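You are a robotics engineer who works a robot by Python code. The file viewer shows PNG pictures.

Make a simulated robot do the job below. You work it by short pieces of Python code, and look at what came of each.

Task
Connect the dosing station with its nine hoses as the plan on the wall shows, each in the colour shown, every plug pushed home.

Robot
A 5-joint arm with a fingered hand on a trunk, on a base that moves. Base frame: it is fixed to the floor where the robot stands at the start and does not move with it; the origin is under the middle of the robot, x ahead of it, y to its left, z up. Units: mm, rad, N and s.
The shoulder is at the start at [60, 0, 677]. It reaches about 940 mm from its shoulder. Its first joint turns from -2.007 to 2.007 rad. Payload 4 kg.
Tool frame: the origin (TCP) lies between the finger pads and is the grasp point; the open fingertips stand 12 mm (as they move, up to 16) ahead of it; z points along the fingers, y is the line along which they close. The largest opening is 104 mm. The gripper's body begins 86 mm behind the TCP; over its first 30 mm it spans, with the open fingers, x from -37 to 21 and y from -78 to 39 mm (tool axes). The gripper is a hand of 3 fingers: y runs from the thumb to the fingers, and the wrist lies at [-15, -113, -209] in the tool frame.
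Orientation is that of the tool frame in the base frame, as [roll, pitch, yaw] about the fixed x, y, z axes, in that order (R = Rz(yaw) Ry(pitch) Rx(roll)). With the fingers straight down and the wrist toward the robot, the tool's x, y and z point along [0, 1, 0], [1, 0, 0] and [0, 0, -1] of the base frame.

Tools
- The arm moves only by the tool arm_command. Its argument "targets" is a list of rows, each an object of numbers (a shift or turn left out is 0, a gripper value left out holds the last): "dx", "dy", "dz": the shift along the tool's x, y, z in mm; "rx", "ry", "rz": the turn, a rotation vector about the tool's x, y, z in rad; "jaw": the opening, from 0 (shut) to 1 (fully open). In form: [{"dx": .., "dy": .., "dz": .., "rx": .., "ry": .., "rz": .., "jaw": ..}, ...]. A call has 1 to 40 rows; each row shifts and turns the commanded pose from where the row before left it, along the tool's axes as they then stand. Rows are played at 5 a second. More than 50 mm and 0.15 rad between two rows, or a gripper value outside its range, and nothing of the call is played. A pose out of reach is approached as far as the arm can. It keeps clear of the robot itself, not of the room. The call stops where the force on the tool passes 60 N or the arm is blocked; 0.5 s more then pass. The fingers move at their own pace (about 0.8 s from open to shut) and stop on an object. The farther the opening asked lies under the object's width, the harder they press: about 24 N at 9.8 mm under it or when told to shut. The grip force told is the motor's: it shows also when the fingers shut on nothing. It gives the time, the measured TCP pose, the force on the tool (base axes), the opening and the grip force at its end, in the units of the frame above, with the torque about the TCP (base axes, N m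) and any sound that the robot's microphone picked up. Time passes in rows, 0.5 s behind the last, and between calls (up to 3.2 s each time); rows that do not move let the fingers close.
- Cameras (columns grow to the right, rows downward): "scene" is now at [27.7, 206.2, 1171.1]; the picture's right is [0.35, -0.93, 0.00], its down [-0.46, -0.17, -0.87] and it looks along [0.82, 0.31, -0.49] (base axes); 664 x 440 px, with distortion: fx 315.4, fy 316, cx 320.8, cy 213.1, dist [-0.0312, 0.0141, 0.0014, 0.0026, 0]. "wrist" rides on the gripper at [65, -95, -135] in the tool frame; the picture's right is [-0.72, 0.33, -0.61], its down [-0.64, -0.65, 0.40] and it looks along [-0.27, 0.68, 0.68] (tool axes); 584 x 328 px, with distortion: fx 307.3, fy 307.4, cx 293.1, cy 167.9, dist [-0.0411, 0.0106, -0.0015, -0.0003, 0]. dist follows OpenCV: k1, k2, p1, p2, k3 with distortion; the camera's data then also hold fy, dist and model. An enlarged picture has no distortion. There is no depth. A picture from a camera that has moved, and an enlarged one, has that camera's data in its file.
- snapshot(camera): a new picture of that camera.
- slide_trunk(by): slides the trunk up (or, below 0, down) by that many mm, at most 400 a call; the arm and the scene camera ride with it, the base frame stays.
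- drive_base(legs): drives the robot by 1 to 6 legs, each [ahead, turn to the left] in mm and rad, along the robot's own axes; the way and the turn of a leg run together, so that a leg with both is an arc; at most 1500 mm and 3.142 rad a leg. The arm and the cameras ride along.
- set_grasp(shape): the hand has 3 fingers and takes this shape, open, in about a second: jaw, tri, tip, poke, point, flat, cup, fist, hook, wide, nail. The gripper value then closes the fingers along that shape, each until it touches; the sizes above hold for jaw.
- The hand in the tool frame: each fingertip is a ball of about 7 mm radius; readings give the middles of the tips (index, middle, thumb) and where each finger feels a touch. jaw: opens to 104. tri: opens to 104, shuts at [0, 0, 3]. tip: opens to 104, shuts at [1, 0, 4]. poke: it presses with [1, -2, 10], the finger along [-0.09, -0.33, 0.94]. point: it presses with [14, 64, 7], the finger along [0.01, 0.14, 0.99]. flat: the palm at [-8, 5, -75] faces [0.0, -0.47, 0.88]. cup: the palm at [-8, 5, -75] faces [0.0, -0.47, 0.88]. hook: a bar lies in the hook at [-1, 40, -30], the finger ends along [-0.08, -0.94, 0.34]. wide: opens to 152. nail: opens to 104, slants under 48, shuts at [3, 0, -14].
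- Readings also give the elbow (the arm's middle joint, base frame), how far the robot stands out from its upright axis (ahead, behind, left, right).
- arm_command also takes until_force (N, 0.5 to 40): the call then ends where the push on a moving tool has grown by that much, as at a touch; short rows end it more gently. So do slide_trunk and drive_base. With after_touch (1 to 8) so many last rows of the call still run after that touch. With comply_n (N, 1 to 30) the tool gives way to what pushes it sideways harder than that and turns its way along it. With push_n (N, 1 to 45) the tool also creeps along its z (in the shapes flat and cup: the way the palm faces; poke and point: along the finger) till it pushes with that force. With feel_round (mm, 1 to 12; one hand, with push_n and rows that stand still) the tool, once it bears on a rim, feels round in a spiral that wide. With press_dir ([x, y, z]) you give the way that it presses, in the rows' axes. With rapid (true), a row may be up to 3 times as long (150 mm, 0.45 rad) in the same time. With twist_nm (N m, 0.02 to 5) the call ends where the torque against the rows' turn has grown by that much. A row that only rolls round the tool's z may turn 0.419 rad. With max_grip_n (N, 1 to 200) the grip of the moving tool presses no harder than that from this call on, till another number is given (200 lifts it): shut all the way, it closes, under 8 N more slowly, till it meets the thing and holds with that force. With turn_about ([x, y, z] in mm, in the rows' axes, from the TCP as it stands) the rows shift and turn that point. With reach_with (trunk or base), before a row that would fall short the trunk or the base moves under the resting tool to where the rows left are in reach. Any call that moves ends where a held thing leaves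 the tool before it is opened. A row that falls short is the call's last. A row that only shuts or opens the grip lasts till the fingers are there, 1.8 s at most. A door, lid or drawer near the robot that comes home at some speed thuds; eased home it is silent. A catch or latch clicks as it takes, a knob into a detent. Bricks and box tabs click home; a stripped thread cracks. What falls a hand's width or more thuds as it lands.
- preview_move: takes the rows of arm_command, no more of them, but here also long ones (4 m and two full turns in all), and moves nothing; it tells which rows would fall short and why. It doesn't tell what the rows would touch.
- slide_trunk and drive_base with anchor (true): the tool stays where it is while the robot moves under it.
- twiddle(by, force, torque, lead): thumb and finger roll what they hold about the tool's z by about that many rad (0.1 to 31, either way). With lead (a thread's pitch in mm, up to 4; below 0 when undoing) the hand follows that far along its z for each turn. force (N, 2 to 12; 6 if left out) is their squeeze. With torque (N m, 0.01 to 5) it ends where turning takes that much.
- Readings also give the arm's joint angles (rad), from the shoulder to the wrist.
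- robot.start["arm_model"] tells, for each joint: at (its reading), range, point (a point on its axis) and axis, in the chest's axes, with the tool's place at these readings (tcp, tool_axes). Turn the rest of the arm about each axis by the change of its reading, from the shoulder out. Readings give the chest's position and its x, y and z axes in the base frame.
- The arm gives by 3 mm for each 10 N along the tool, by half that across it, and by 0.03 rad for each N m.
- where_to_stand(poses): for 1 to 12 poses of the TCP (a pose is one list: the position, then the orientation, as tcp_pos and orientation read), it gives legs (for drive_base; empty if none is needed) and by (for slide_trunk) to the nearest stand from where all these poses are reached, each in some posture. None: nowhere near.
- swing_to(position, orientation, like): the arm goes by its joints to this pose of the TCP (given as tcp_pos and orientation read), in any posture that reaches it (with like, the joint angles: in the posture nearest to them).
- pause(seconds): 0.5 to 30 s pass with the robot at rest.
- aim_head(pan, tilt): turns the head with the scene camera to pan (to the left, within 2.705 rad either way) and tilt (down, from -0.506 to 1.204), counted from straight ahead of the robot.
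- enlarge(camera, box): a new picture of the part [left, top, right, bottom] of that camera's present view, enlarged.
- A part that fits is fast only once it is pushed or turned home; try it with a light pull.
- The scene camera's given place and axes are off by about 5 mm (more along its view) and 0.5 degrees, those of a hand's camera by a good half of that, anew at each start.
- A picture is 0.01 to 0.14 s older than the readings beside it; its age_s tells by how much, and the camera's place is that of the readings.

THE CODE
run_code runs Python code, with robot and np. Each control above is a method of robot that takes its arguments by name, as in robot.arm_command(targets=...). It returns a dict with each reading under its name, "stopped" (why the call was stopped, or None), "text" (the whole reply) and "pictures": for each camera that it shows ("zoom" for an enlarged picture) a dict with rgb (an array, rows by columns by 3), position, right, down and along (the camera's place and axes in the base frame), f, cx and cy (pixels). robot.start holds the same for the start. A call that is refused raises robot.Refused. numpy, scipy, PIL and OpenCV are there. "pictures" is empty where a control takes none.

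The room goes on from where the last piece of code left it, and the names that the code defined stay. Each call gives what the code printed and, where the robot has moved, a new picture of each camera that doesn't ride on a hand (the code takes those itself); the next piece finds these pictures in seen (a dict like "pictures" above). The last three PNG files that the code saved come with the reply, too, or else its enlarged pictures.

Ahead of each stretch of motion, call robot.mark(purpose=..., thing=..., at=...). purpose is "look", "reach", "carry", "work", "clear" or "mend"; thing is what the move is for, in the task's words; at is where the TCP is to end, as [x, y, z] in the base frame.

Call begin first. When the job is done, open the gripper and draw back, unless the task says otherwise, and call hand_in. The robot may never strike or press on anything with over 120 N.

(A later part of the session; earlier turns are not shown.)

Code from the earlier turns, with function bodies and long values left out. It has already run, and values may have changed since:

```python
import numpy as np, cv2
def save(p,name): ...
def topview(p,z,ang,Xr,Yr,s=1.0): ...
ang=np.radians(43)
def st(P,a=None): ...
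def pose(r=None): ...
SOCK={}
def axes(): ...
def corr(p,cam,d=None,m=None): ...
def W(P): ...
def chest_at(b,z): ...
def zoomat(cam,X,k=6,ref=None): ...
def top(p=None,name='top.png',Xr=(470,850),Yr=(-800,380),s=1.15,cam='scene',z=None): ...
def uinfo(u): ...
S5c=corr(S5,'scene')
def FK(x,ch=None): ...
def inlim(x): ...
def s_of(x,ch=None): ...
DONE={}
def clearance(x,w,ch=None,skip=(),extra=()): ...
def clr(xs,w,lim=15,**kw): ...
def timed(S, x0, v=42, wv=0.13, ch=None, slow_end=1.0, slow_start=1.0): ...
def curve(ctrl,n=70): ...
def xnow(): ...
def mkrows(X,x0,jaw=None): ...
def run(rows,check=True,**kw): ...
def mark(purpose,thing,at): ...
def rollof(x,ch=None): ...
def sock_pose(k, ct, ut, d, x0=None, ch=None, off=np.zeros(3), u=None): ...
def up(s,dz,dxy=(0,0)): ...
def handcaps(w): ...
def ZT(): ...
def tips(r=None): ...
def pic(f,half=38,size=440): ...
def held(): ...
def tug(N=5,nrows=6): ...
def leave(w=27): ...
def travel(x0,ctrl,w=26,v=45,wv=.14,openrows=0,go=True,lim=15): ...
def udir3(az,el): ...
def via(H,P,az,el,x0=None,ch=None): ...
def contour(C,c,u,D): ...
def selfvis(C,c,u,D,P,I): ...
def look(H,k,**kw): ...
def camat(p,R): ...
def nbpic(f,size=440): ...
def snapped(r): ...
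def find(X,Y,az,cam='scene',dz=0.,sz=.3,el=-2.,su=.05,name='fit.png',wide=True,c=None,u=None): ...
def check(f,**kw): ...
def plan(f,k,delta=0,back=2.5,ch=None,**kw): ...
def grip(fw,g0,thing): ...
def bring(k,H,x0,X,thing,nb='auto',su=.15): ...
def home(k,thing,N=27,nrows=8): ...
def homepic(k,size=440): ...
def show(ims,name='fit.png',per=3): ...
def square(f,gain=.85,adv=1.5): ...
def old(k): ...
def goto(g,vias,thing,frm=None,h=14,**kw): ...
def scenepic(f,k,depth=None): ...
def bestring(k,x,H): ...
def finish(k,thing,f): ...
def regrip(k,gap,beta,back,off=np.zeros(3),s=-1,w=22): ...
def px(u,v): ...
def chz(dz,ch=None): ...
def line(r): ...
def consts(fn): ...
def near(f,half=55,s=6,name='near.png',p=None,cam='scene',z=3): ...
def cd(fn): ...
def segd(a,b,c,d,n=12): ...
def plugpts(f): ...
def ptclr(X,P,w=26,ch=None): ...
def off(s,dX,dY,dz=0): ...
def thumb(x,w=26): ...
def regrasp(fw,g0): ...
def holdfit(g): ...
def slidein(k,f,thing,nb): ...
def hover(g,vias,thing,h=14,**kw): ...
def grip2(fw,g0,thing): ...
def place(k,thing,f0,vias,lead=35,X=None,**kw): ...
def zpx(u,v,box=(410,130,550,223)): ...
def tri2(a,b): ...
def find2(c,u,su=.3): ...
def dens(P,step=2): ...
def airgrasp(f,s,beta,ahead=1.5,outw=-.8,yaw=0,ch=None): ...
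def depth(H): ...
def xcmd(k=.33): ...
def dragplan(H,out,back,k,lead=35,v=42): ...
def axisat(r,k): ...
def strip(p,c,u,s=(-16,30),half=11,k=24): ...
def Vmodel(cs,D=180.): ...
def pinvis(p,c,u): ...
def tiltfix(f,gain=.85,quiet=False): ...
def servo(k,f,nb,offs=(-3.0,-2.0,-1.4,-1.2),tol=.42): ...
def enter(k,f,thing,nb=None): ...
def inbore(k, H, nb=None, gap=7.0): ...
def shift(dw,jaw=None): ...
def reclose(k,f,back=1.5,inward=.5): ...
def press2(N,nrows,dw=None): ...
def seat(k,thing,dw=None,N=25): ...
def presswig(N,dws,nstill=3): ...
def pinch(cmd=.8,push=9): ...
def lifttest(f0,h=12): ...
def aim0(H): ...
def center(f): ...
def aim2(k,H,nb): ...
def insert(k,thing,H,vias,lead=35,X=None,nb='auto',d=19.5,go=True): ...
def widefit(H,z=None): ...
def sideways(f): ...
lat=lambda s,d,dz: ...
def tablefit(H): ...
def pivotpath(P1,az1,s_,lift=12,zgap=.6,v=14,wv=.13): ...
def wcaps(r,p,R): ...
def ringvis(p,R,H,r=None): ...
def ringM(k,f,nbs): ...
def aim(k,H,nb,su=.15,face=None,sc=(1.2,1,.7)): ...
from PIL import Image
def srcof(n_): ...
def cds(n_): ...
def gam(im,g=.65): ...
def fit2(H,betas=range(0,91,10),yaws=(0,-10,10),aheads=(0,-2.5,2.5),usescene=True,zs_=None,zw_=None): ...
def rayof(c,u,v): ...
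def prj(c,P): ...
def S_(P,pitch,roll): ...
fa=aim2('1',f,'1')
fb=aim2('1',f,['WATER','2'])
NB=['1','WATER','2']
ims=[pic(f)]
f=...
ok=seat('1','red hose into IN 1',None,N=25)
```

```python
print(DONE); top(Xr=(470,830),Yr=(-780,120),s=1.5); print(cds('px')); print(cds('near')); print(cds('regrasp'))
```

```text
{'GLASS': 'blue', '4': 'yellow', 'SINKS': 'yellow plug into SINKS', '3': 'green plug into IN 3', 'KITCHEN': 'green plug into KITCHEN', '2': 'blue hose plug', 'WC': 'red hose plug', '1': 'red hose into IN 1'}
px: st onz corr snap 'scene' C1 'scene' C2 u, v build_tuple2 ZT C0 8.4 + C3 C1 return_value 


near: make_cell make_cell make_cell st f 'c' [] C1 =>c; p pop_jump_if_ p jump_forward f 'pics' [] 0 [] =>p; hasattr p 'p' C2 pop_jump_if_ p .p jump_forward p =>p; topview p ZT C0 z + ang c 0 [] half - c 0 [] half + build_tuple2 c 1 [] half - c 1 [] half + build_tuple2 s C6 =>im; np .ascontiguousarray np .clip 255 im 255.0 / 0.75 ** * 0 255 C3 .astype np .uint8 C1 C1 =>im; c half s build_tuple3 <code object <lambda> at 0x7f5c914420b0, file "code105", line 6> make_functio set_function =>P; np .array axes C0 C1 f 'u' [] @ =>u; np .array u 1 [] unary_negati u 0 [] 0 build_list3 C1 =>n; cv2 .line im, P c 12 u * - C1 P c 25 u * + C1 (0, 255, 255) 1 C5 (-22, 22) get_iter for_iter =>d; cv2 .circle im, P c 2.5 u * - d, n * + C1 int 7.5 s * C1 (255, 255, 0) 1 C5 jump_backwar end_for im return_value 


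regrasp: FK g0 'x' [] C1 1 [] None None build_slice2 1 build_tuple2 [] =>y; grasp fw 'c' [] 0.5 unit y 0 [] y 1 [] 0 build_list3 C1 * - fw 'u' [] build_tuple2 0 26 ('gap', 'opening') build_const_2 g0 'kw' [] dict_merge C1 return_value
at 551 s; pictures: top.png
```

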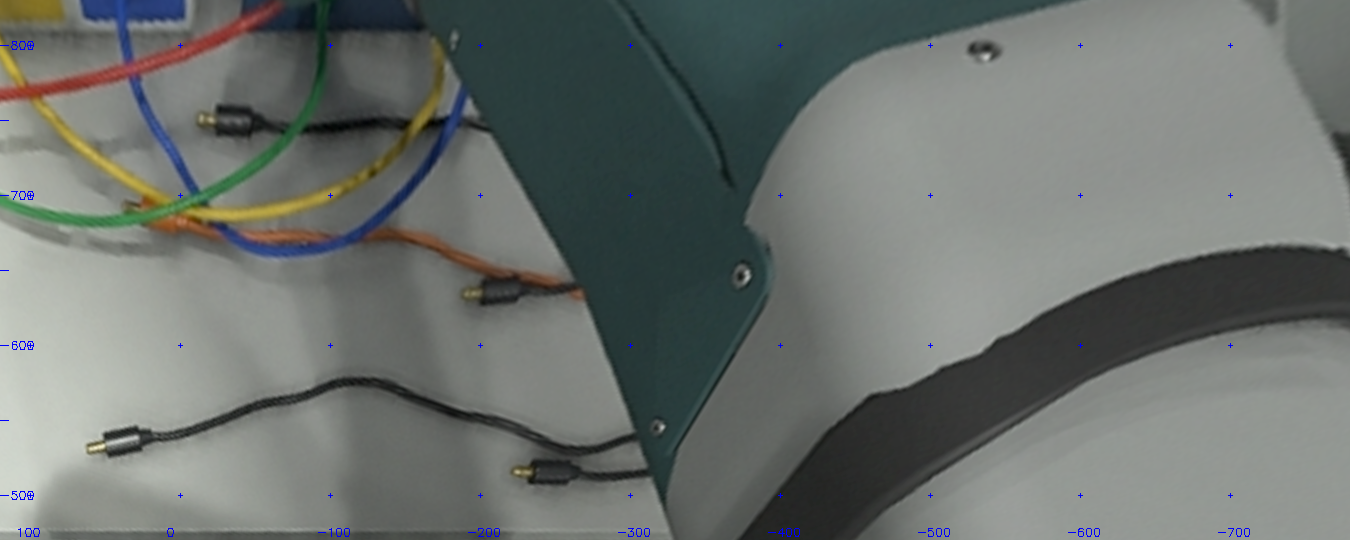

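```python
def nbclr(x,k2,ch,w=14):
    p,R=FK(x,ch); t=np.linspace(0,1,9)[:,None]; S=st(SOCK[k2]); o=[]
    caps=handcaps(w)
    P=st(np.vstack([p+R@a+(R@(b-a))*t for n,a,b,r in caps])); rr=np.repeat([c[3] for c in caps],9); nm=np.repeat([c[0] for c in caps],9)
    ax=S[0]-P[:,0]; r=np.hypot(P[:,1]-S[1],P[:,2]-S[2])
    d=np.minimum(np.hypot(np.maximum(ax-24,0),np.maximum(r-8.4,0)),np.hypot(np.maximum(ax-34,0),np.maximum(r-5,0)))-rr
    h=np.hypot(np.maximum(ax-90,0),np.maximum(r-3,0))-rr
    return int(d.min()),int(h.min()),str(nm[h.argmin()])
def Hof(s_,beta,yaw=0):
    b,y=np.radians([beta,yaw]); ut=np.array([s_*np.cos(b)*np.cos(y),np.sin(y),np.sin(b)*np.cos(y)]); return dict(ct=np.array([.4,0,3.4])+2*ut,ut=ut)
print(srcof('chest_at')); print(srcof('basepose')); print(cds('plan_base')[:1500]); print(srcof('plan_base')); print(srcof('ride_clr')); print(srcof('drive'))
```

```text
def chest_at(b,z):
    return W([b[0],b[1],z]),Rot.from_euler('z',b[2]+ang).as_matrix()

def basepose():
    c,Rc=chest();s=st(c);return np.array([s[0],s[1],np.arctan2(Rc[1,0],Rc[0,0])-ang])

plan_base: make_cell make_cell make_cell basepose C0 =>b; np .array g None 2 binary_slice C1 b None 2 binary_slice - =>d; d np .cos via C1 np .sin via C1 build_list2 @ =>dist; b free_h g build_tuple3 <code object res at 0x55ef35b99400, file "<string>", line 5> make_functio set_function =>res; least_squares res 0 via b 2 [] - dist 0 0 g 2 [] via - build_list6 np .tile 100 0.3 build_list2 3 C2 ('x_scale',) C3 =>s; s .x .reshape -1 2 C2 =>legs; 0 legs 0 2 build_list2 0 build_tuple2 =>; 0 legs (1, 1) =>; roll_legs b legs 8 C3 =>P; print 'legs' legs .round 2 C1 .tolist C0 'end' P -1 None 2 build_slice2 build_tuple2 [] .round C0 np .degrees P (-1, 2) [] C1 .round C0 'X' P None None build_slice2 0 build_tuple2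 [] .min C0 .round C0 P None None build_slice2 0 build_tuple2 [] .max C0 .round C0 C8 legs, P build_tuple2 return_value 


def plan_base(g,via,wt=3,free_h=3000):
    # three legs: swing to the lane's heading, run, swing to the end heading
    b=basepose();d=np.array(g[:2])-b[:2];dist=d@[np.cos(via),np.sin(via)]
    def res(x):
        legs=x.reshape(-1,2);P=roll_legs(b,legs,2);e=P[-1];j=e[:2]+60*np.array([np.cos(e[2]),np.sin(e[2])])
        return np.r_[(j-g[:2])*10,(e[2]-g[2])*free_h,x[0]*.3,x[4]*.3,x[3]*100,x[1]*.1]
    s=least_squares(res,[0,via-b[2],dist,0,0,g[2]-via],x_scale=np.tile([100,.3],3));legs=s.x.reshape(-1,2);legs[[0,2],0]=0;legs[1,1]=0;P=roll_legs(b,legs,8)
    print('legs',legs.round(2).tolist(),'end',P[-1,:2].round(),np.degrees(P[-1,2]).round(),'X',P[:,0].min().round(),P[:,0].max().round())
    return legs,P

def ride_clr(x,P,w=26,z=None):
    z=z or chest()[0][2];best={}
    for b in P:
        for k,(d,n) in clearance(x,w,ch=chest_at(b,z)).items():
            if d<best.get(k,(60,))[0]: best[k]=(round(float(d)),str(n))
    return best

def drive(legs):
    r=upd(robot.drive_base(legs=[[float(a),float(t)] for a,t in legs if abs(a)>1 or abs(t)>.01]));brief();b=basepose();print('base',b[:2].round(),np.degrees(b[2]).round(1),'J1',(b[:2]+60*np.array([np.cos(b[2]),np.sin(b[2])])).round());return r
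at 551 s; pictures: none, as the robot has not moved
```

```python
def chJ(JY,h=-60,JX=195,z=900):
    h=np.radians(h); return chest_at([JX-60*np.cos(h),JY-60*np.sin(h),h],z)
def homeinfo(k,s_,beta,JY,nbs,yaw=0,h=-50,z=900,JX=195):
    ch=chJ(JY,h,JX,z); H=Hof(s_,beta,yaw); x,e=sock_pose(k,H['ct'],H['ut'],0,ch=ch)
    c=clearance(x,14,ch=ch); dm=min((round(v[0]),kk,str(v[1])) for kk,v in c.items() if not(kk in('unit','disp','mains') and v[1] in('tip','ttip')))
    return f"{k} s{s_} b{beta} JY{JY}: roll {rollof(x,ch):.0f} ok {bool(inlim(x) and e<.1)} min {dm} "+' '.join(f'{n_}:{nbclr(x,n_,ch)}' for n_ in nbs)
for JY in (-206,-300,-400,-500,-600):
    print(homeinfo('FOAM',-1,32,JY,['SPRAY','MOP','MAINS']))
for JY in (-300,-400,-500,-600):
    print(homeinfo('BASIN',-1,32,JY,['MOP']))
for JY in (-206,-300,-400):
    print(homeinfo('SPRAY',-1,32,JY,['FOAM','MAINS']))
for JY in (-206,-300,-400,-500,-600):
    print(homeinfo('WATER',1,32,JY,['A','C','2','4'],h=-30))
for JY in (-206,-300,-400,-500,-600):
    print(homeinfo('C',1,32,JY,['D','A','WATER','B'],h=-30))
for JY in (-206,-400,-600):
    print(homeinfo('A',1,32,JY,['B','D','WATER'],h=-30))
```

```text
FOAM s-1 b32 JY-206: roll 54 ok True min (32, 'mains', 'wrist') SPRAY:(6, 4, 'm1') MOP:(55, 60, 'ttip') MAINS:(11, -11, 'palm')
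FOAM s-1 b32 JY-300: roll 50 ok True min (32, 'mains', 'wrist') SPRAY:(10, 9, 'm1') MOP:(54, 60, 'ttip') MAINS:(12, -5, 'palm')
FOAM s-1 b32 JY-400: roll 46 ok True min (32, 'mains', 'wrist') SPRAY:(14, 13, 'prox') MOP:(53, 59, 'ttip') MAINS:(14, 0, 'palm')
FOAM s-1 b32 JY-500: roll 41 ok True min (32, 'mains', 'palm') SPRAY:(17, 16, 'prox') MOP:(52, 58, 'ttip') MAINS:(16, 5, 'palm')
FOAM s-1 b32 JY-600: roll 37 ok True min (32, 'mains', 'palm') SPRAY:(18, 18, 'prox') MOP:(52, 57, 'ttip') MAINS:(18, 10, 'palm')
BASIN s-1 b32 JY-300: roll 57 ok True min (92, 'wall', 'ttip') MOP:(4, 1, 'm1')
BASIN s-1 b32 JY-400: roll 53 ok True min (92, 'wall', 'ttip') MOP:(7, 5, 'm1')
BASIN s-1 b32 JY-500: roll 48 ok True min (92, 'wall', 'ttip') MOP:(11, 11, 'prox')
BASIN s-1 b32 JY-600: roll 44 ok True min (92, 'wall', 'ttip') MOP:(15, 14, 'prox')
SPRAY s-1 b32 JY-206: roll 51 ok True min (17, 'mains', 'tprox') FOAM:(54, 60, 'ttip') MAINS:(9, 8, 'thenar')
SPRAY s-1 b32 JY-300: roll 46 ok True min (17, 'mains', 'tprox') FOAM:(53, 59, 'ttip') MAINS:(7, 4, 'thenar')
SPRAY s-1 b32 JY-400: roll 42 ok True min (17, 'mains', 'tprox') FOAM:(53, 58, 'ttip') MAINS:(4, -1, 'thenar')
WATER s1 b32 JY-206: roll 40 ok True min (21, 'plug 2', 'tprox') A:(2, -21, 'palm') C:(21, 26, 'prox') 2:(20, 26, 'tprox') 4:(44, 50, 'ttip')
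WATER s1 b32 JY-300: roll 44 ok True min (23, 'plug 2', 'tprox') A:(3, -19, 'palm') C:(17, 22, 'prox') 2:(23, 28, 'tprox') 4:(46, 51, 'ttip')
WATER s1 b32 JY-400: roll 49 ok True min (26, 'plug 2', 'tprox') A:(4, -16, 'palm') C:(13, 18, 'prox') 2:(25, 30, 'tprox') 4:(47, 52, 'ttip')
WATER s1 b32 JY-500: roll 54 ok True min (28, 'plug 2', 'tprox') A:(6, -13, 'palm') C:(10, 15, 'prox') 2:(28, 33, 'tprox') 4:(48, 53, 'ttip')
WATER s1 b32 JY-600: roll 59 ok True min (31, 'plug 2', 'tprox') A:(7, -10, 'palm') C:(6, 11, 'prox') 2:(31, 36, 'tprox') 4:(48, 53, 'tip')
C s1 b32 JY-206: roll 38 ok True min (44, 'table', 'tip') D:(4, 7, 'prox') A:(4, -4, 'thenar') WATER:(18, 23, 'tprox') B:(16, 0, 'palm')
C s1 b32 JY-300: roll 42 ok True min (43, 'table', 'tip') D:(3, 5, 'prox') A:(5, 0, 'thenar') WATER:(20, 25, 'tprox') B:(17, -4, 'palm')
C s1 b32 JY-400: roll 47 ok True min (43, 'table', 'tip') D:(0, 1, 'prox') A:(7, 5, 'thenar') WATER:(23, 28, 'tprox') B:(18, -9, 'palm')
C s1 b32 JY-500: roll 52 ok True min (39, 'table', 'prox') D:(-2, -1, 'prox') A:(10, 9, 'thenar') WATER:(26, 31, 'tprox') B:(19, -15, 'palm')
C s1 b32 JY-600: roll 56 ok True min (35, 'table', 'prox') D:(-4, -5, 'prox') A:(14, 14, 'thenar') WATER:(28, 34, 'tprox') B:(18, -19, 'palm')
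A s1 b32 JY-206: roll 38 ok True min (72, 'plug 2', 'ttip') B:(4, 7, 'prox') D:(70, 76, 'prox') WATER:(48, 53, 'ttip')
A s1 b32 JY-400: roll 47 ok True min (73, 'plug 2', 'ttip') B:(0, 1, 'prox') D:(63, 68, 'prox') WATER:(50, 55, 'ttip')
A s1 b32 JY-600: roll 56 ok True min (64, 'mains', 'cam') B:(-4, -5, 'prox') D:(56, 61, 'prox') WATER:(51, 56, 'tip')
at 551 s; pictures: none, as the robot has not moved
```

```python
for n_ in ['S0c','S2c','S3c','S4c','S5c','S6','S_','sA','sB','sC','sD','sE','s1','s2','s3','se','sc2','SC','sv','sp']:
    v_=globals().get(n_)
    if isinstance(v_,dict) and 'rgb' in v_: print(n_,v_['rgb'].shape,st(np.array(v_['position'])).round(),np.round(v_['along'],2),round(v_['f']))
    elif isinstance(v_,dict): print(n_,list(v_.keys())[:6])
print(srcof('top'))
```

```text
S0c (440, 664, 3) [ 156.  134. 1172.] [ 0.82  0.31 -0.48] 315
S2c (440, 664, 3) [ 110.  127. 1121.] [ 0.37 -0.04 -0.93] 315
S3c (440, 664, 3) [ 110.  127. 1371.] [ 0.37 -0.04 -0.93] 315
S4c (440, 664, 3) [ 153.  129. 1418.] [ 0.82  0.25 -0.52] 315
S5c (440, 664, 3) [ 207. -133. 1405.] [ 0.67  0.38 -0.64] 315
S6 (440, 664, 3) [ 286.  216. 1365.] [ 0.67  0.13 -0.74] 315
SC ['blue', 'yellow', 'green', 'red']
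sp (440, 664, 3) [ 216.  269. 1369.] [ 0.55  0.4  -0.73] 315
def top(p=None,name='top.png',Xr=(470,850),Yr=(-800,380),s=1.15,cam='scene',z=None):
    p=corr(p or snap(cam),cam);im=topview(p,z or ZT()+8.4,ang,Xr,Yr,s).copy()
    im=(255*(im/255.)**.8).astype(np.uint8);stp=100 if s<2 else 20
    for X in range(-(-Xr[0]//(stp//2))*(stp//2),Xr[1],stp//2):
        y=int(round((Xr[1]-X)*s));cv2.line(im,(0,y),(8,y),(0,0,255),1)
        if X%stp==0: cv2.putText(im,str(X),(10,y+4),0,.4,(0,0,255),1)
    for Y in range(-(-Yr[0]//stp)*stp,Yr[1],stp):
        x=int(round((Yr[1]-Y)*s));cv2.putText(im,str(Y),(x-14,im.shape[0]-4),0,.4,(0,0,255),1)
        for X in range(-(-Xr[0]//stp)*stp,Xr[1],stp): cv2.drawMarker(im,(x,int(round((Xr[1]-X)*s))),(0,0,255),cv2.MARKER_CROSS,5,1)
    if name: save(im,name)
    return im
at 551 s; pictures: none, as the robot has not moved
```

```python
im=topview(S5c,ZT()+5,ang,(470,830),(-780,120),1.5); save(gam(im,.8),'a.png')
zz_=zoomat('scene',W([640,-230,828]),6); save(gam(zz_['rgb'],.8),'b.png')
```

```text
at 551 s; pictures: a.png, b.png
```

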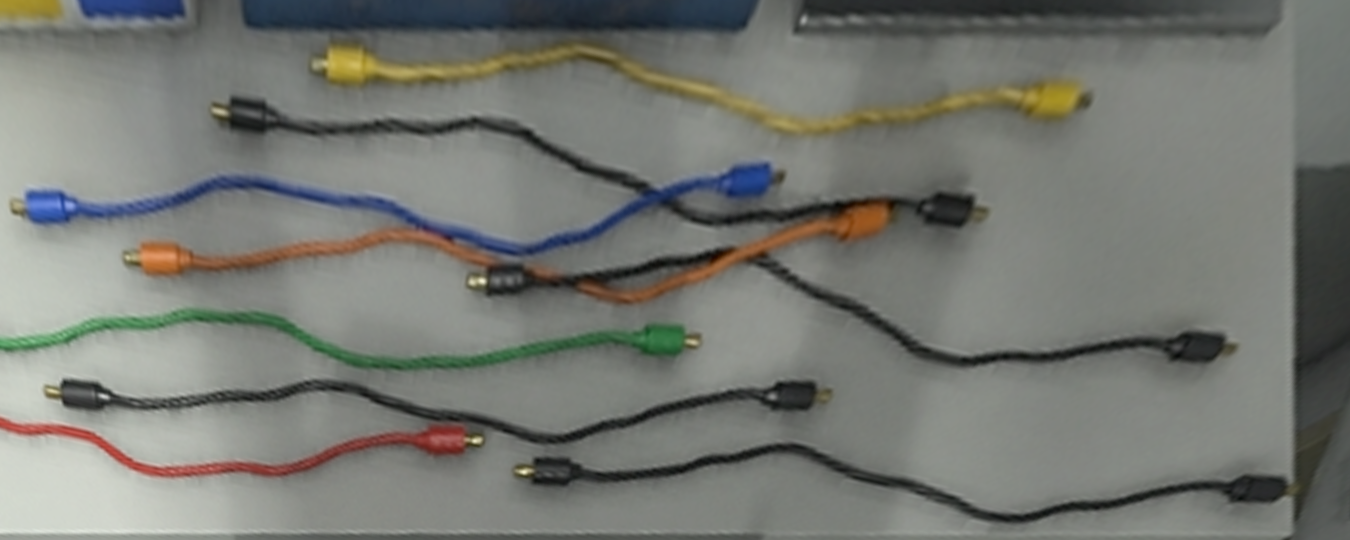

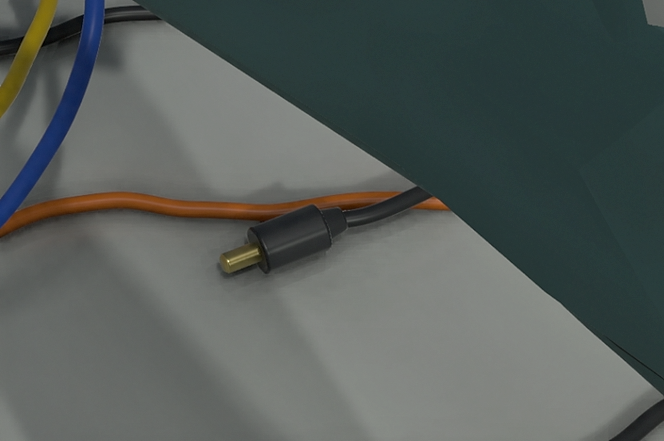

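```python
fs=dict(c=W([689,-509,ZT()+8.4]),u=udir3(-96,-2))
g=plan(fs,'SPRAY',0,back=-1)
x0,s0,s1=leave(); sg=s_of(g['x']); print(st(s1[:3]-s0[:3]).round())
vias=[((720,-130,1035),.25),((690,-400,1010),.85)]
ctrl=[s0,s1]+[np.r_[W(P),s0[3:]+a*(sg-s0)[3:]] for P,a in vias]+[up(sg,70),up(sg,20)]
X=travel(x0,ctrl,go=False,lim=25)
print([st(FK(x)[0]).round().tolist() for x in X[::2]])
```

```text
grasp [-0.387  0.33   1.848  0.239 -0.55 ] s -1.0 beta 22.3 True {'table': (-0.2, 'ttip', 0)} | home [-0.606  0.646  0.78   1.392 -2.145] True roll 45.0 {'unit': (12.6, 'palm', 0), 'disp': (-2.5, 'ttip', 0), 'mains': (4.9, 'wrist', 0)}
[-14.  20.  32.]
rows 24 lim True {'unit': (6.1, 'ttip', 0), 'plug 1': (3.8, 'tip', 0), 'table': (19.8, 'ttip', 23)}
[[791.0, -82.0, 974.0], [764.0, -85.0, 1008.0], [736.0, -119.0, 1024.0], [722.0, -163.0, 1028.0], [713.0, -208.0, 1027.0], [706.0, -254.0, 1024.0], [701.0, -300.0, 1018.0], [696.0, -348.0, 1009.0], [692.0, -398.0, 993.0], [689.0, -455.0, 956.0], [689.0, -499.0, 896.0], [689.0, -509.0, 859.0]]
at 551 s; pictures: none, as the robot has not moved
```

```python
mark('reach','black hose, right plug',sg[:3])
r=travel(x0,ctrl,lim=0)
fw=find(689,-509,-96,'wrist',name=None)
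z_=robot.snapshot(camera='wrist'); Image.fromarray(gam(z_['pictures']['wrist']['rgb'],.8)).resize((1168,656)).save('b.png'); show([fw['im']])
top(Xr=(470,830),Yr=(-780,120),s=1.5)
```

```text
rows 24 lim True {}
t 556.3 stop None tcp [850.2, 100.7, 853.6] st [ 687.9 -509.6  853.6] ori [-3.137, 0.353, 2.225] F [0.4, -0.2, 0.0] M [0.0, -0.01, 0.02] w 24.8 gf 0.0 q [-0.386  0.302  1.827  0.293 -0.552] chest [219.0, -10.6, 897.6]
plug [ 689.9 -503.3  829.7] az -92.7 el -4.8 [27] 0.22 shift [0.9 5.7 0. ]
at 556 s; pictures: scene, b.png, fit.png, top.png
```

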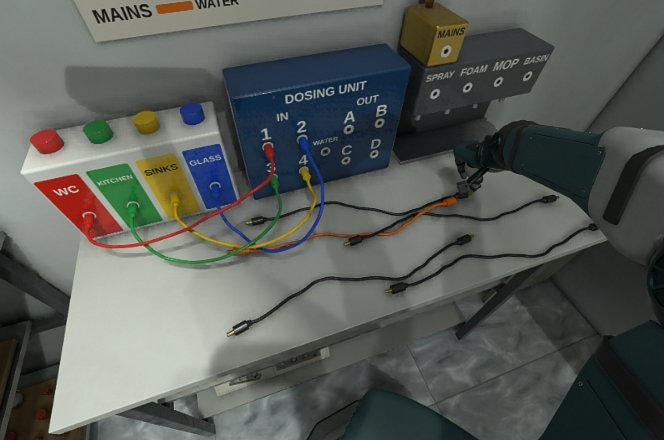

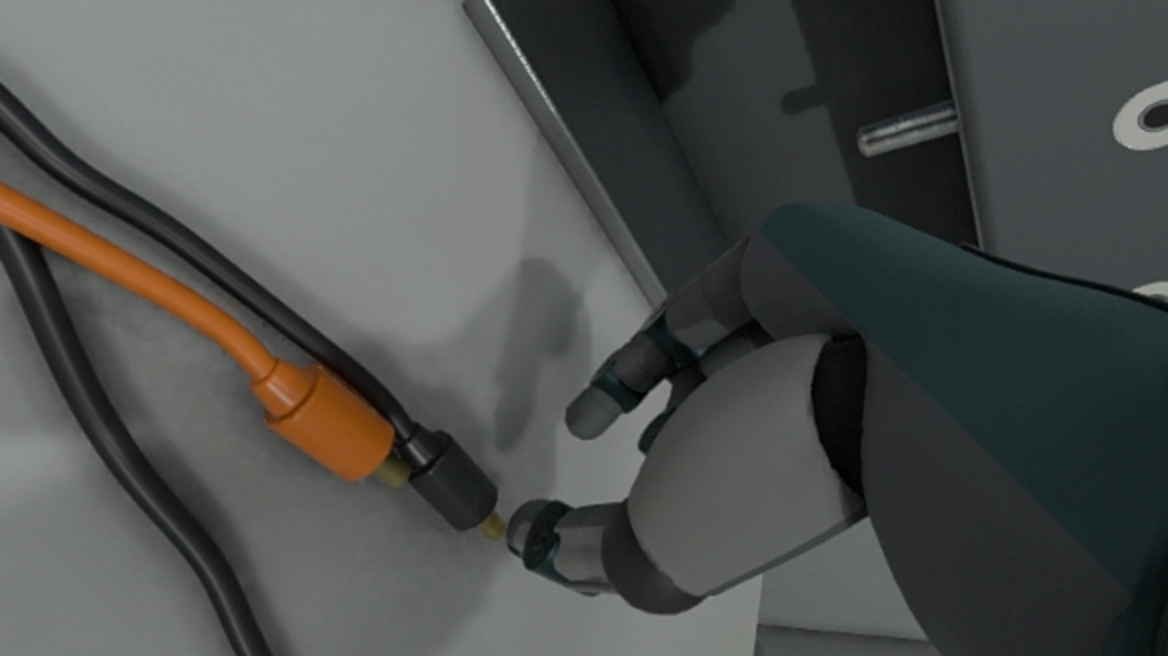

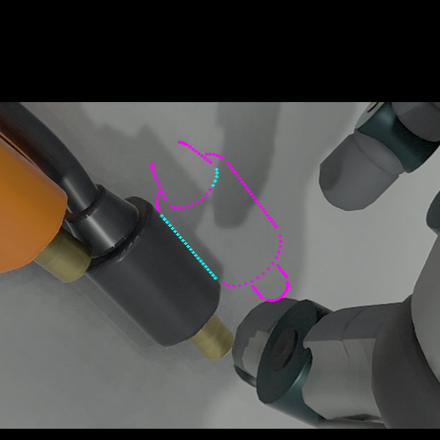

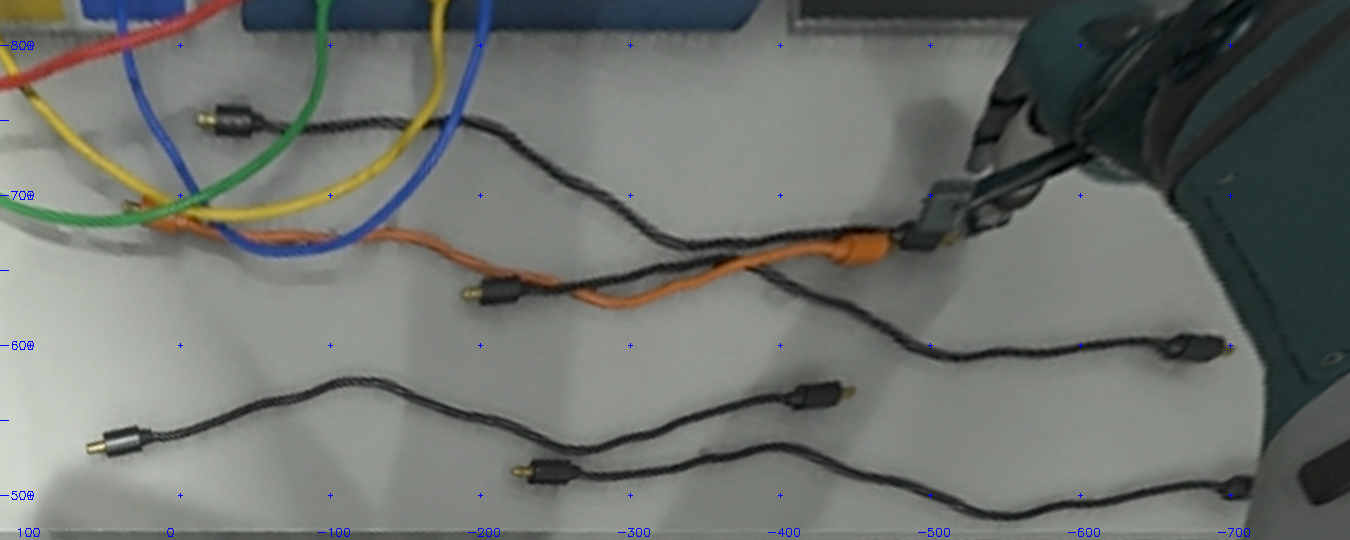

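```python
fw=find(672,-497,-96,'wrist',name=None)
fo=find(665,-453,-90,'wrist',name=None,dz=1.5,sz=1.5)
g=plan(fw,'SPRAY',0,back=-1)
show([fw['im'],fo['im'],near(fw,p=corr(z_['pictures']['wrist'],'wrist'),half=36,s=6)])
```

```text
plug [ 671.4 -492.7  829.7] az -95.3 el 0.3 [118] 0.9 shift [-0.6  4.3  0. ]
plug [ 661.9 -453.3  831.7] az -86.0 el -4.7 [137] 0.94 shift [-3.1 -0.3  0.5]
grasp [-0.396  0.269  1.936  0.211 -0.555] s -1.0 beta 20.1 True {'table': (-0.2, 'ttip', 0)} | home [-0.606  0.696  0.686  1.466 -2.117] True roll 44.0 {'unit': (9.6, 'palm', 0), 'disp': (-2.5, 'ttip', 0), 'mains': (-0.1, 'wrist', 0)}
at 556 s; pictures: fit.png
```

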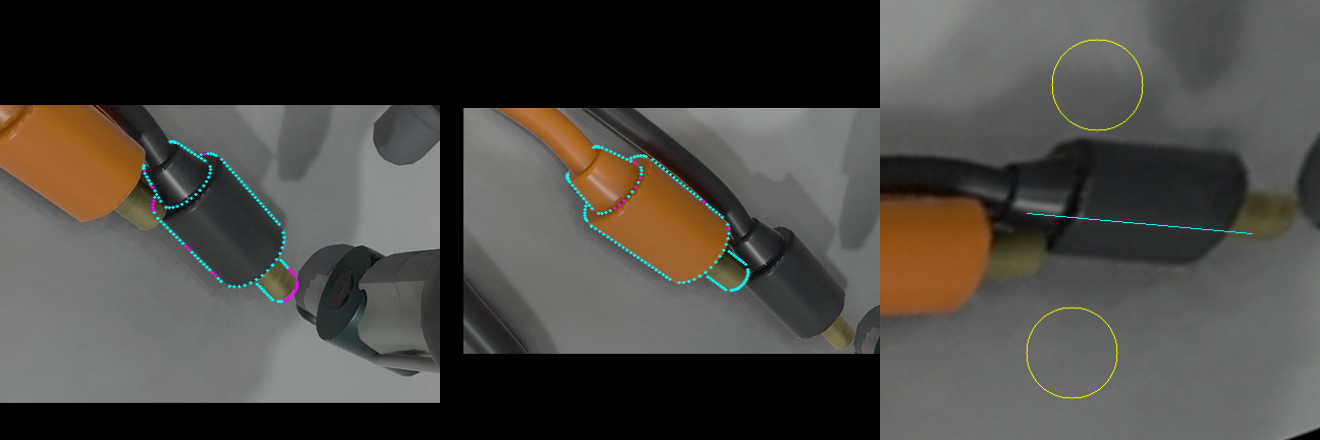

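```python
def descend2(g,h=16):
    sg=s_of(g['x']); x0=xnow(); X=timed(curve([s_of(x0),up(sg,h+4),up(sg,8),up(sg,-2)],24),x0,v=7)
    r=run(mkrows(X,x0),until_force=3); p,R=pose(); print('   at touch',st(p-sg[:3]).round(1)); return r
g=regrasp(fw,g); mark('reach','black hose, right plug',FK(g['x'])[0])
descend2(g); pinch(0.8); print(held())
H=dict(ct=g['ct'],ut=g['ut'])
ft=find(671.4,-492.7,-95.3,'wrist',su=.04,name=None); show([ft['im']])
x0=xcmd(); s0=s_of(xnow())
se_=via(H,(745,-710,ZT()+8.4+4),-98,-2)
ctrl=[s0,up(s0,14,(3,-2)),via(H,(715,-540,868),-95,0),via(H,(742,-690,862),-98,0),se_]
X=timed(curve(ctrl,70),x0,v=24,wv=.1); print(len(X),all(inlim(x) for x in X),clr(X[2:],14,20),rollof(X[-1]).round(),X[-1])
```

```text
t 559.0 stop None tcp [825.5, 99.4, 832.6] st [ 669.1 -493.7  832.6] ori [3.136, 0.357, 2.227] F [-0.4, -0.2, 2.4] M [-0.04, 0.03, 0.01] w 27.8 gf 0.0 q [-0.393  0.269  1.944  0.197 -0.552] chest [218.3, -11.1, 898.8]
  > touch: [[2.9, 21.2, 11.5], -, [3.1, -23.9, 11.7]]
   at touch [-1.9 -0.9 -0.9]
t 560.5 stop None tcp [828.4, 99.4, 831.1] st [ 671.2 -495.6  831.1] ori [3.128, 0.36, 2.222] F [3.4, -2.8, 11.2] M [0.03, -0.14, -0.04] w 20.1 gf 24.2 q [-0.393  0.272  1.946  0.183 -0.552] chest [218.0, -11.4, 898.8]
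  > mean force: [0.38, -1.32, 7.72]
  > touch: [[5.0, 8.6, 5.2], -, [-1.3, -8.6, 2.3]]
   tips [4.1, 10.7, 1.3] [-2.1, -12.5, 0.8] mid [-8.7, -4.5, -57.8]
True
plug [ 671.  -490.4  829.7] az -83.3 el -0.4 [74] 0.83 shift [-0.4  2.3  0. ]
Traceback (most recent call last):
  File "code227", line 9, in <module>
    se_=via(H,(745,-710,ZT()+8.4+4),-98,-2)
  File "code62", line 8, in via
    x,e=ik_plug(H['ct'],H['ut'],W(P),udir3(az,el),xnow() if x0 is None else x0,ch);assert e<.1 and inlim(x),(P,x,e);return s_of(x,ch)
                                                                                          ^^^^^^^^^^^^^^^^^
AssertionError: ((745, -710, np.float64(833.6763376921868)), array([-0.204,  1.224,  0.215,  1.233, -0.73 ]), np.float64(0.7626251562205311))
at 561 s; pictures: scene, fit.png
```

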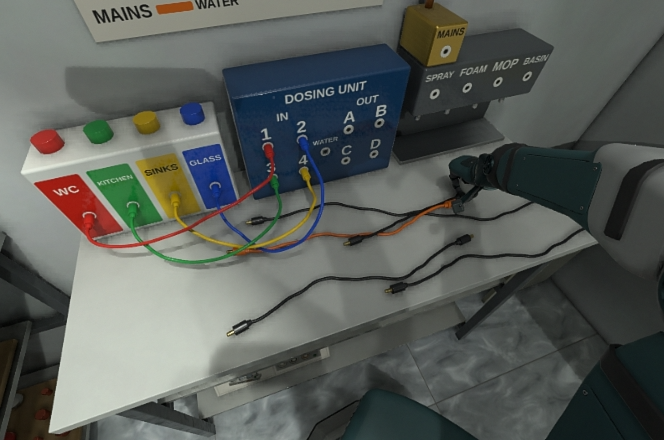

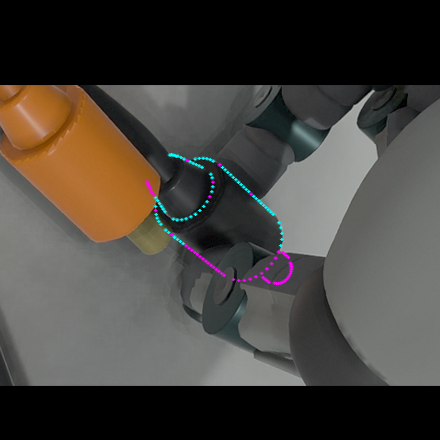

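```python
x0=xcmd(); s0=s_of(xnow()); z0=st(s0[:3])[2]
ctrl=[s0,up(s0,14,(3,-2)),S_((715,-540,866),*s0[3:]),S_((742,-690,862),*s0[3:]),S_((744,-708,z0+3.5),*s0[3:])]
X=timed(curve(ctrl,70),x0,v=24,wv=.1); print(len(X),all(inlim(x) for x in X),clr(X[2:],14,20),X[-1])
mark('carry','black hose: draw its left plug out from under the loops',FK(X[-1])[0])
r=run(mkrows(X,x0)); print(held())
top(Xr=(470,830),Yr=(-780,120),s=1.5)
z_=robot.snapshot(camera='wrist'); Image.fromarray(gam(z_['pictures']['wrist']['rgb'],.8)).resize((1168,656)).save('b.png')
```

```text
15 True {'table': (1.2, 'ttip', 12)} [-0.196  0.805  1.076  0.521 -0.551]
t 564.2 stop None tcp [1027.2, -3.7, 833.6] st [ 745.2 -707.   833.6] ori [3.138, 0.36, 2.036] F [-0.9, 1.7, 2.7] M [-0.02, 0.01, 0.02] w 15.6 gf 17.9 q [-0.197  0.808  1.072  0.534 -0.559] chest [218.1, -11.0, 898.8]
  > touch: [[1.7, 7.7, 3.4], -, [0.2, -9.3, 3.3]]
True
at 564 s; pictures: scene, top.png, b.png
```

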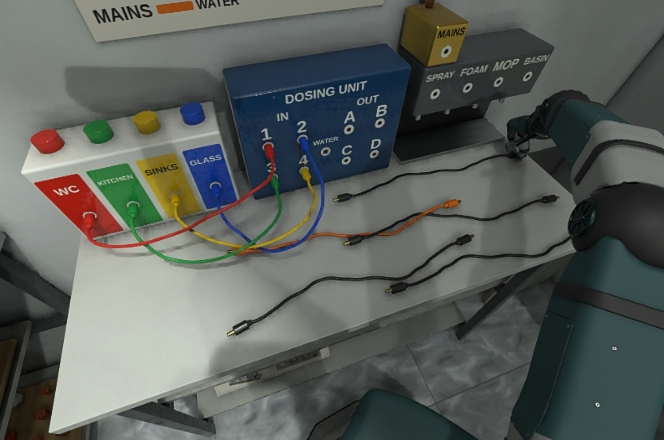

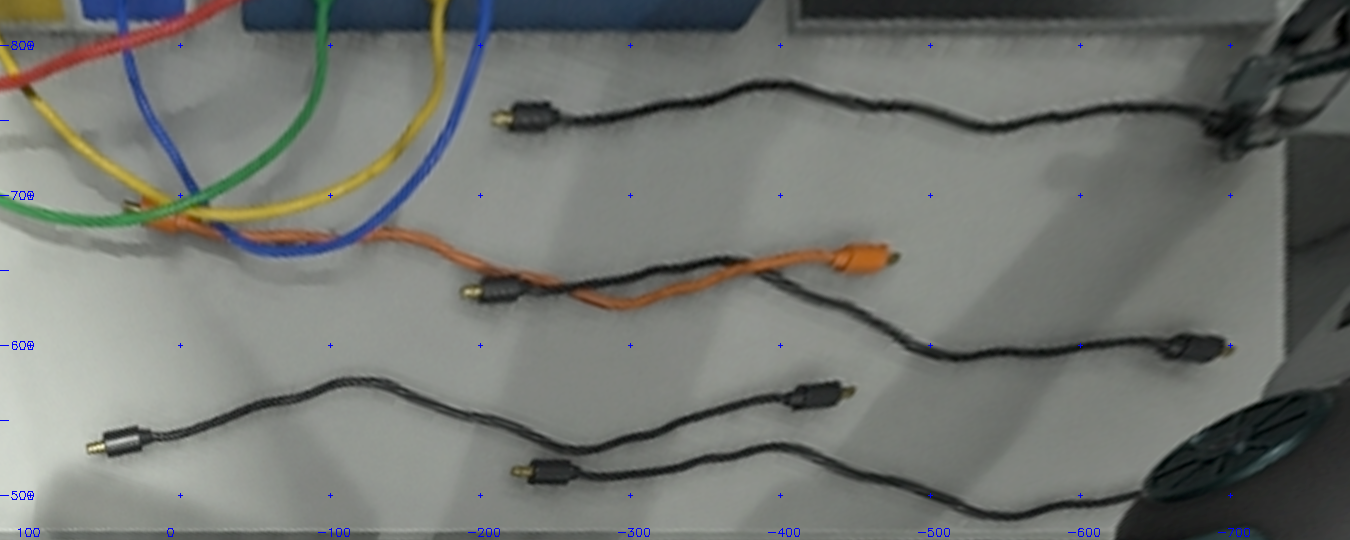

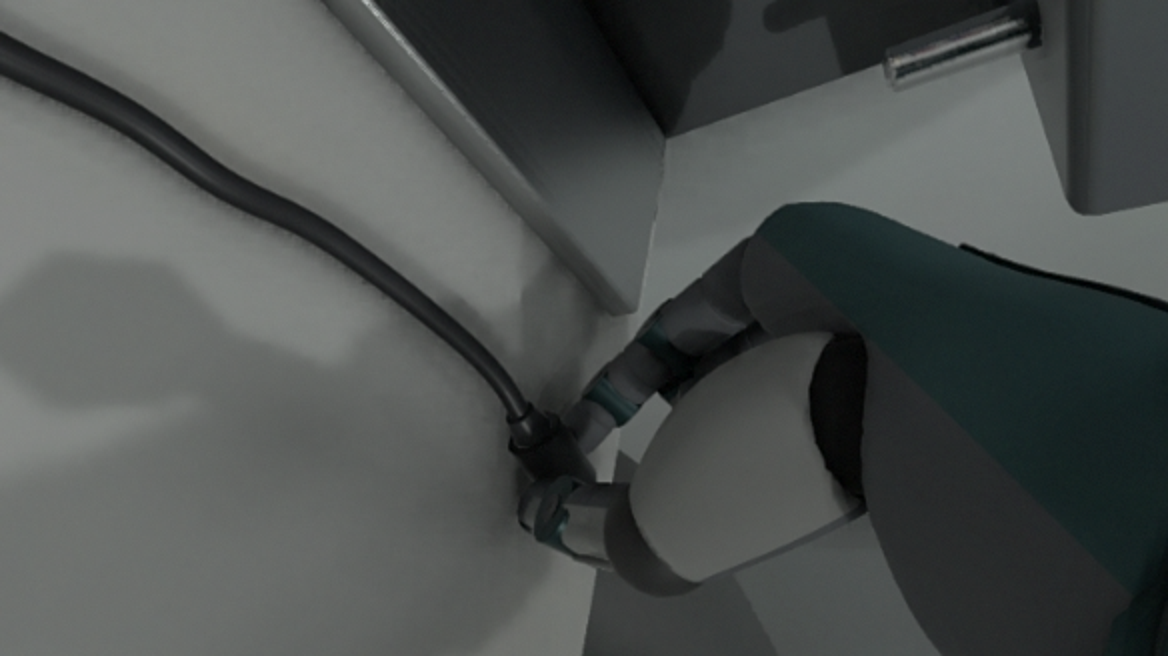

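```python
fo=find(660,-453,-88,'scene',name=None)
g=plan(fo,'MAINS',0,back=-1); sg=s_of(g['x'])
x0=xnow(); s0=s_of(x0)
mark('clear','black hose, right plug',up(s0,40)[:3])
run([dict(jaw=26/104)],check=False)
x0=xnow(); s0=s_of(x0)
mark('reach','orange hose, right plug',sg[:3])
r=travel(x0,[s0,up(s0,50),np.r_[W([700,-570,905]),(s0[3:]+sg[3:])/2],up(sg,60),up(sg,14)])
fw=check(fo,name=None)
show([fo['im'],fw['im'],near(fw,half=40,s=5.5)])
```

```text
plug [ 657.8 -453.7  829.7] az -88.5 el -2.8 [139] 0.97 shift [-2.2 -0.7  0. ]
grasp [-0.453  0.186  2.068  0.134 -0.637] s -1.0 beta 26.8 True {'table': (-0.0, 'ttip', 0)} | home [-0.612  0.823  0.215  1.71  -2.201] False roll 47.0 {'mains': (-1.7, 'ttip', 0)}
t 565.5 stop None tcp [1027.8, -4.0, 831.2] st [ 745.4 -707.6  831.2] ori [3.138, 0.362, 2.036] F [-0.1, -0.3, 1.4] M [0.02, -0.01, 0.02] w 27.4 gf 2.8 q [-0.195  0.806  1.079  0.531 -0.559] chest [218.3, -11.1, 898.7]
  > mean force: [-0.4, 0.48, 2.07]
  > touch: [[3.4, 19.7, 11.7], -, -]
rows 12 lim True {'table': (4.4, 'ttip', 0)}
t 566.3 stop stopped in row 2: the held thing left the tool; the commanded pose is now the measured one tcp [1026.1, -4.7, 833.7] st [ 743.7 -707.   833.7] ori [3.138, 0.362, 2.036] F [0.1, 0.3, 0.3] M [0.01, 0.01, -0.01] w 25.0 gf 0.0 q [-0.195  0.805  1.077  0.532 -0.559] chest [218.3, -11.1, 898.7]
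  > stopped in row 2: the held thing left the tool; the commanded pose is now the measured one
plug [ 657.8 -453.7  829.7] az -88.5 el -2.8 [0] 0.0 shift [0. 0. 0.]
at 566 s; pictures: scene, fit.png
```

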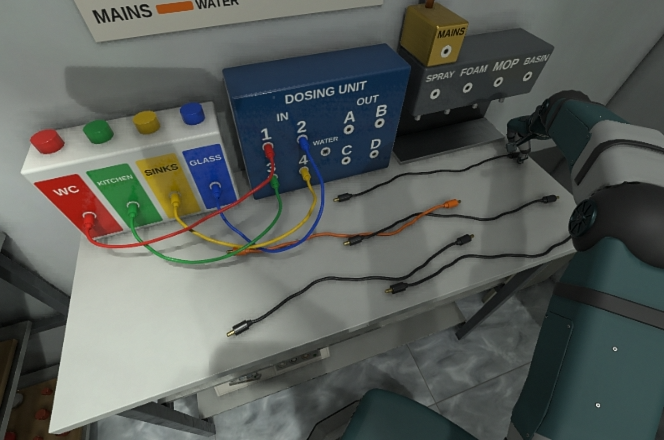

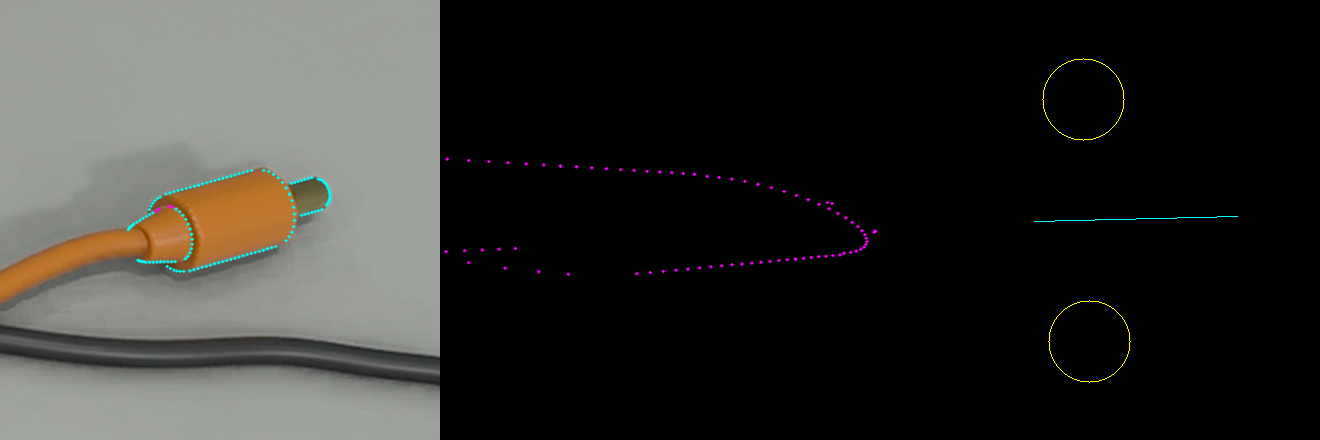

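```python
x0=xnow(); s0=s_of(x0)
r=travel(x0,[s0,up(s0,50),np.r_[W([700,-570,905]),(s0[3:]+sg[3:])/2],up(sg,60),up(sg,14)])
fw=check(fo,name=None)
show([fw['im'],near(fw,half=40,s=5.5)])
```

```text
rows 12 lim True {'table': (6.5, 'ttip', 0)}
t 568.9 stop None tcp [789.4, 122.8, 847.1] st [ 658.8 -451.9  847.1] ori [-3.14, 0.415, 2.352] F [0.5, 0.5, 0.1] M [0.0, -0.01, 0.01] w 25.1 gf 0.1 q [-0.457  0.162  2.051  0.176 -0.632] chest [218.5, -11.1, 898.7]
plug [ 657.7 -454.3  829.7] az -88.7 el -2.0 [97] 1.0 shift [-0.1 -0.6  0. ]
at 569 s; pictures: scene, fit.png
```

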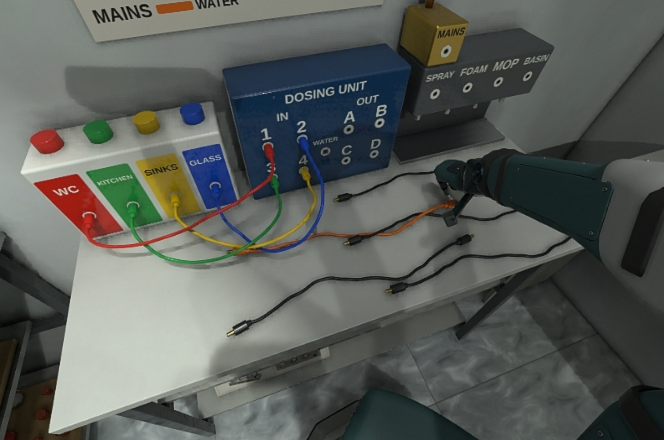

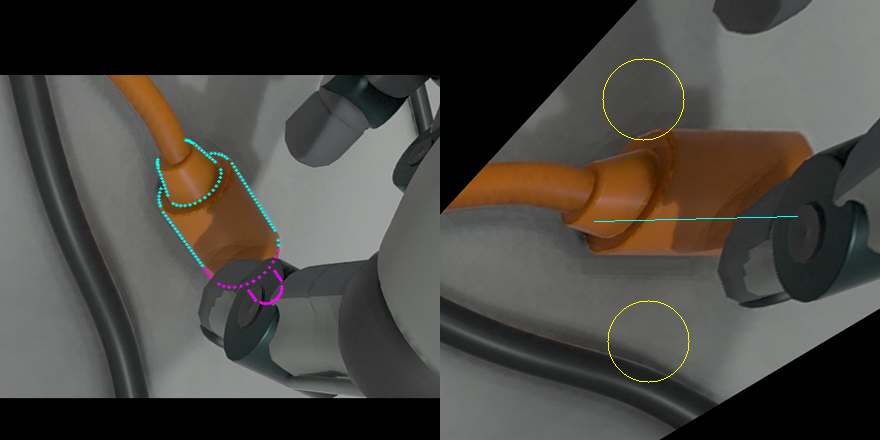

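```python
f0=grip2(fw,g,'orange hose, right plug'); print(held())
x0=xcmd(); s0=s_of(xnow()); z0=st(s0[:3])[2]; SO=s0.copy()
ctrl=[s0,up(s0,25),S_((675,-440,930),s0[3]+.05,s0[4]),S_((695,-430,1040),s0[3]+.1,s0[4])]
X=timed(curve(ctrl,70),x0,v=26,wv=.1); print(len(X),all(inlim(x) for x in X),clr(X[2:],14,20),X[-1])
mark('carry','orange hose: draw its left plug out from under the loops',FK(X[-1])[0])
if held():
    r=run(mkrows(X,x0)); print(held())
zz_=zoomat('scene',W([660,-240,860]),3); save(gam(zz_['rgb'],.8),'b.png')
```

```text
t 570.6 stop None tcp [788.4, 119.4, 831.9] st [ 655.8 -453.7  831.9] ori [-3.141, 0.418, 2.349] F [-0.3, -0.4, 2.0] M [0.02, -0.03, -0.01] w 25.1 gf 0.0 q [-0.449  0.18   2.077  0.133 -0.637] chest [218.2, -11.1, 898.8]
  > touch: [[2.7, 22.4, 12.9], -, -]
   at touch [-1.4  0.5 -1.7]
t 571.9 stop None tcp [790.2, 121.0, 832.1] st [ 658.2 -453.7  832.1] ori [3.133, 0.423, 2.345] F [2.6, 1.7, 9.0] M [0.09, -0.18, -0.05] w 7.2 gf 20.9 q [-0.452  0.182  2.079  0.119 -0.634] chest [218.1, -11.1, 898.8]
  > mean force: [0.89, 1.35, 7.53]
  > touch: [[2.0, 15.6, 10.4], -, [1.0, -9.7, 6.4]]
   tips [-0.4, 15.1, 5.4] [0.0, -13.2, 4.5] mid [-8.9, -5.2, -47.3]
plug [ 658.9 -454.7  829.7] az -87.7 el -2.6 [81] 0.93 shift [ 1.2 -0.8  0. ]
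   ct [3.4 0.  1.1] beta 27.0 yaw 1.1 ahead 3.7 outward -0.72
True
12 True {} [-0.521  0.139  1.485  0.856 -0.634]
t 574.8 stop None tcp [803.8, 163.4, 1036.7] st [ 697.1 -432.2 1036.7] ori [-3.047, 0.365, 2.45] F [0.3, 0.4, -0.4] M [0.0, -0.04, -0.04] w 10.0 gf 11.6 q [-0.518  0.148  1.477  0.866 -0.634] chest [218.4, -11.0, 898.7]
  > touch: [[0.5, 7.3, 3.8], -, [0.1, -7.8, 2.7]]
True
at 575 s; pictures: scene, b.png
```

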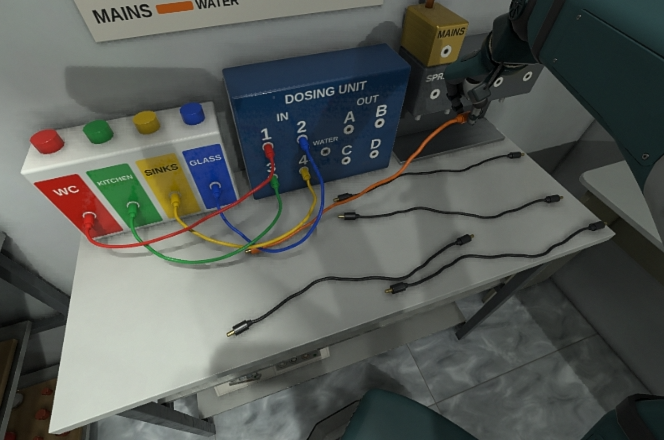

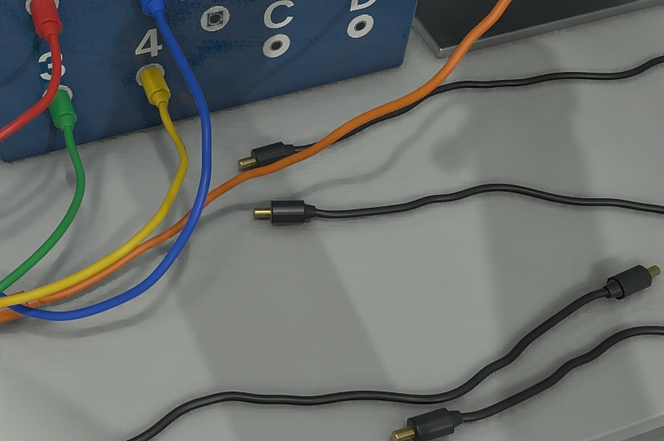

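```python
print(px(347,216).round(),px(250,249).round())
Hh=widefit(f0); H=dict(ct=Hh['ct'],ut=Hh['ut'])
x0=xnow(); s0=s_of(x0)
ctrl=[s0,S_((600,-500,1015),SO[3]+.08,SO[4]),S_((550,-625,905),SO[3]+.05,SO[4]-.03),S_((548,-655,860),SO[3]+.05,SO[4]-.05),S_((548,-657,z0+4),SO[3]+.05,SO[4]-.05)]
X=timed(curve(ctrl,70),x0,v=26,wv=.1); print(len(X),all(inlim(x) for x in X),clr(X[2:],14,20),X[-1])
p,R=FK(X[-1]); print(uinfo(R@H['ut']),rollof(X[-1]),st(p+R@(H['ct']+25*H['ut'])).round(1),st(p+R@(H['ct']-20*H['ut'])).round(1))
save(pic(Hh),'a.png')
```

```text
[ 699. -221.  830.] [684.  -7. 830.]
   wide [ 3.6 -0.4  1.2] beta 21.0 yaw 1.9 az -83.0 el 0.0 [85] 1.0
18 True {'table': (3.7, 'ttip', 15)} [-0.043  0.31   1.868  0.252 -0.684]
az -107.9 el 3.3 8.598611316421898 [ 540.8 -677.9  835.4] [ 554.6 -635.2  832.8]
at 575 s; pictures: a.png
```

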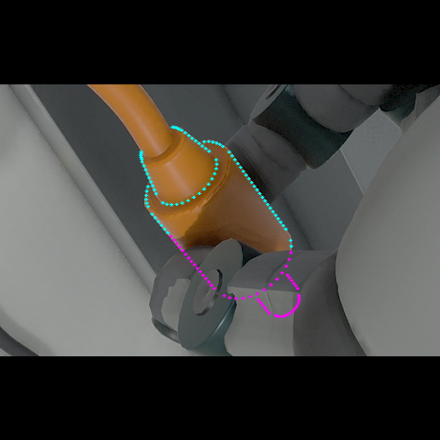

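```python
mark('carry','orange hose: draw its left plug out from under the loops',FK(X[-1])[0])
r=run(mkrows(X,x0)); print(held())
top(Xr=(470,830),Yr=(-780,120),s=1.5)
z_=robot.snapshot(camera='wrist'); Image.fromarray(gam(z_['pictures']['wrist']['rgb'],.8)).resize((1168,656)).save('b.png')
```

```text
t 579.3 stop None tcp [850.7, -101.7, 840.0] st [ 549.5 -657.3  840. ] ori [-3.078, 0.428, 2.01] F [0.2, 0.1, 0.5] M [-0.01, 0.0, 0.03] w 9.7 gf 10.5 q [-0.044  0.309  1.859  0.265 -0.693] chest [218.4, -11.1, 898.7]
  > touch: [[0.0, 9.0, 3.5], -, [1.6, -7.7, 3.3]]
True
at 579 s; pictures: scene, top.png, b.png
```

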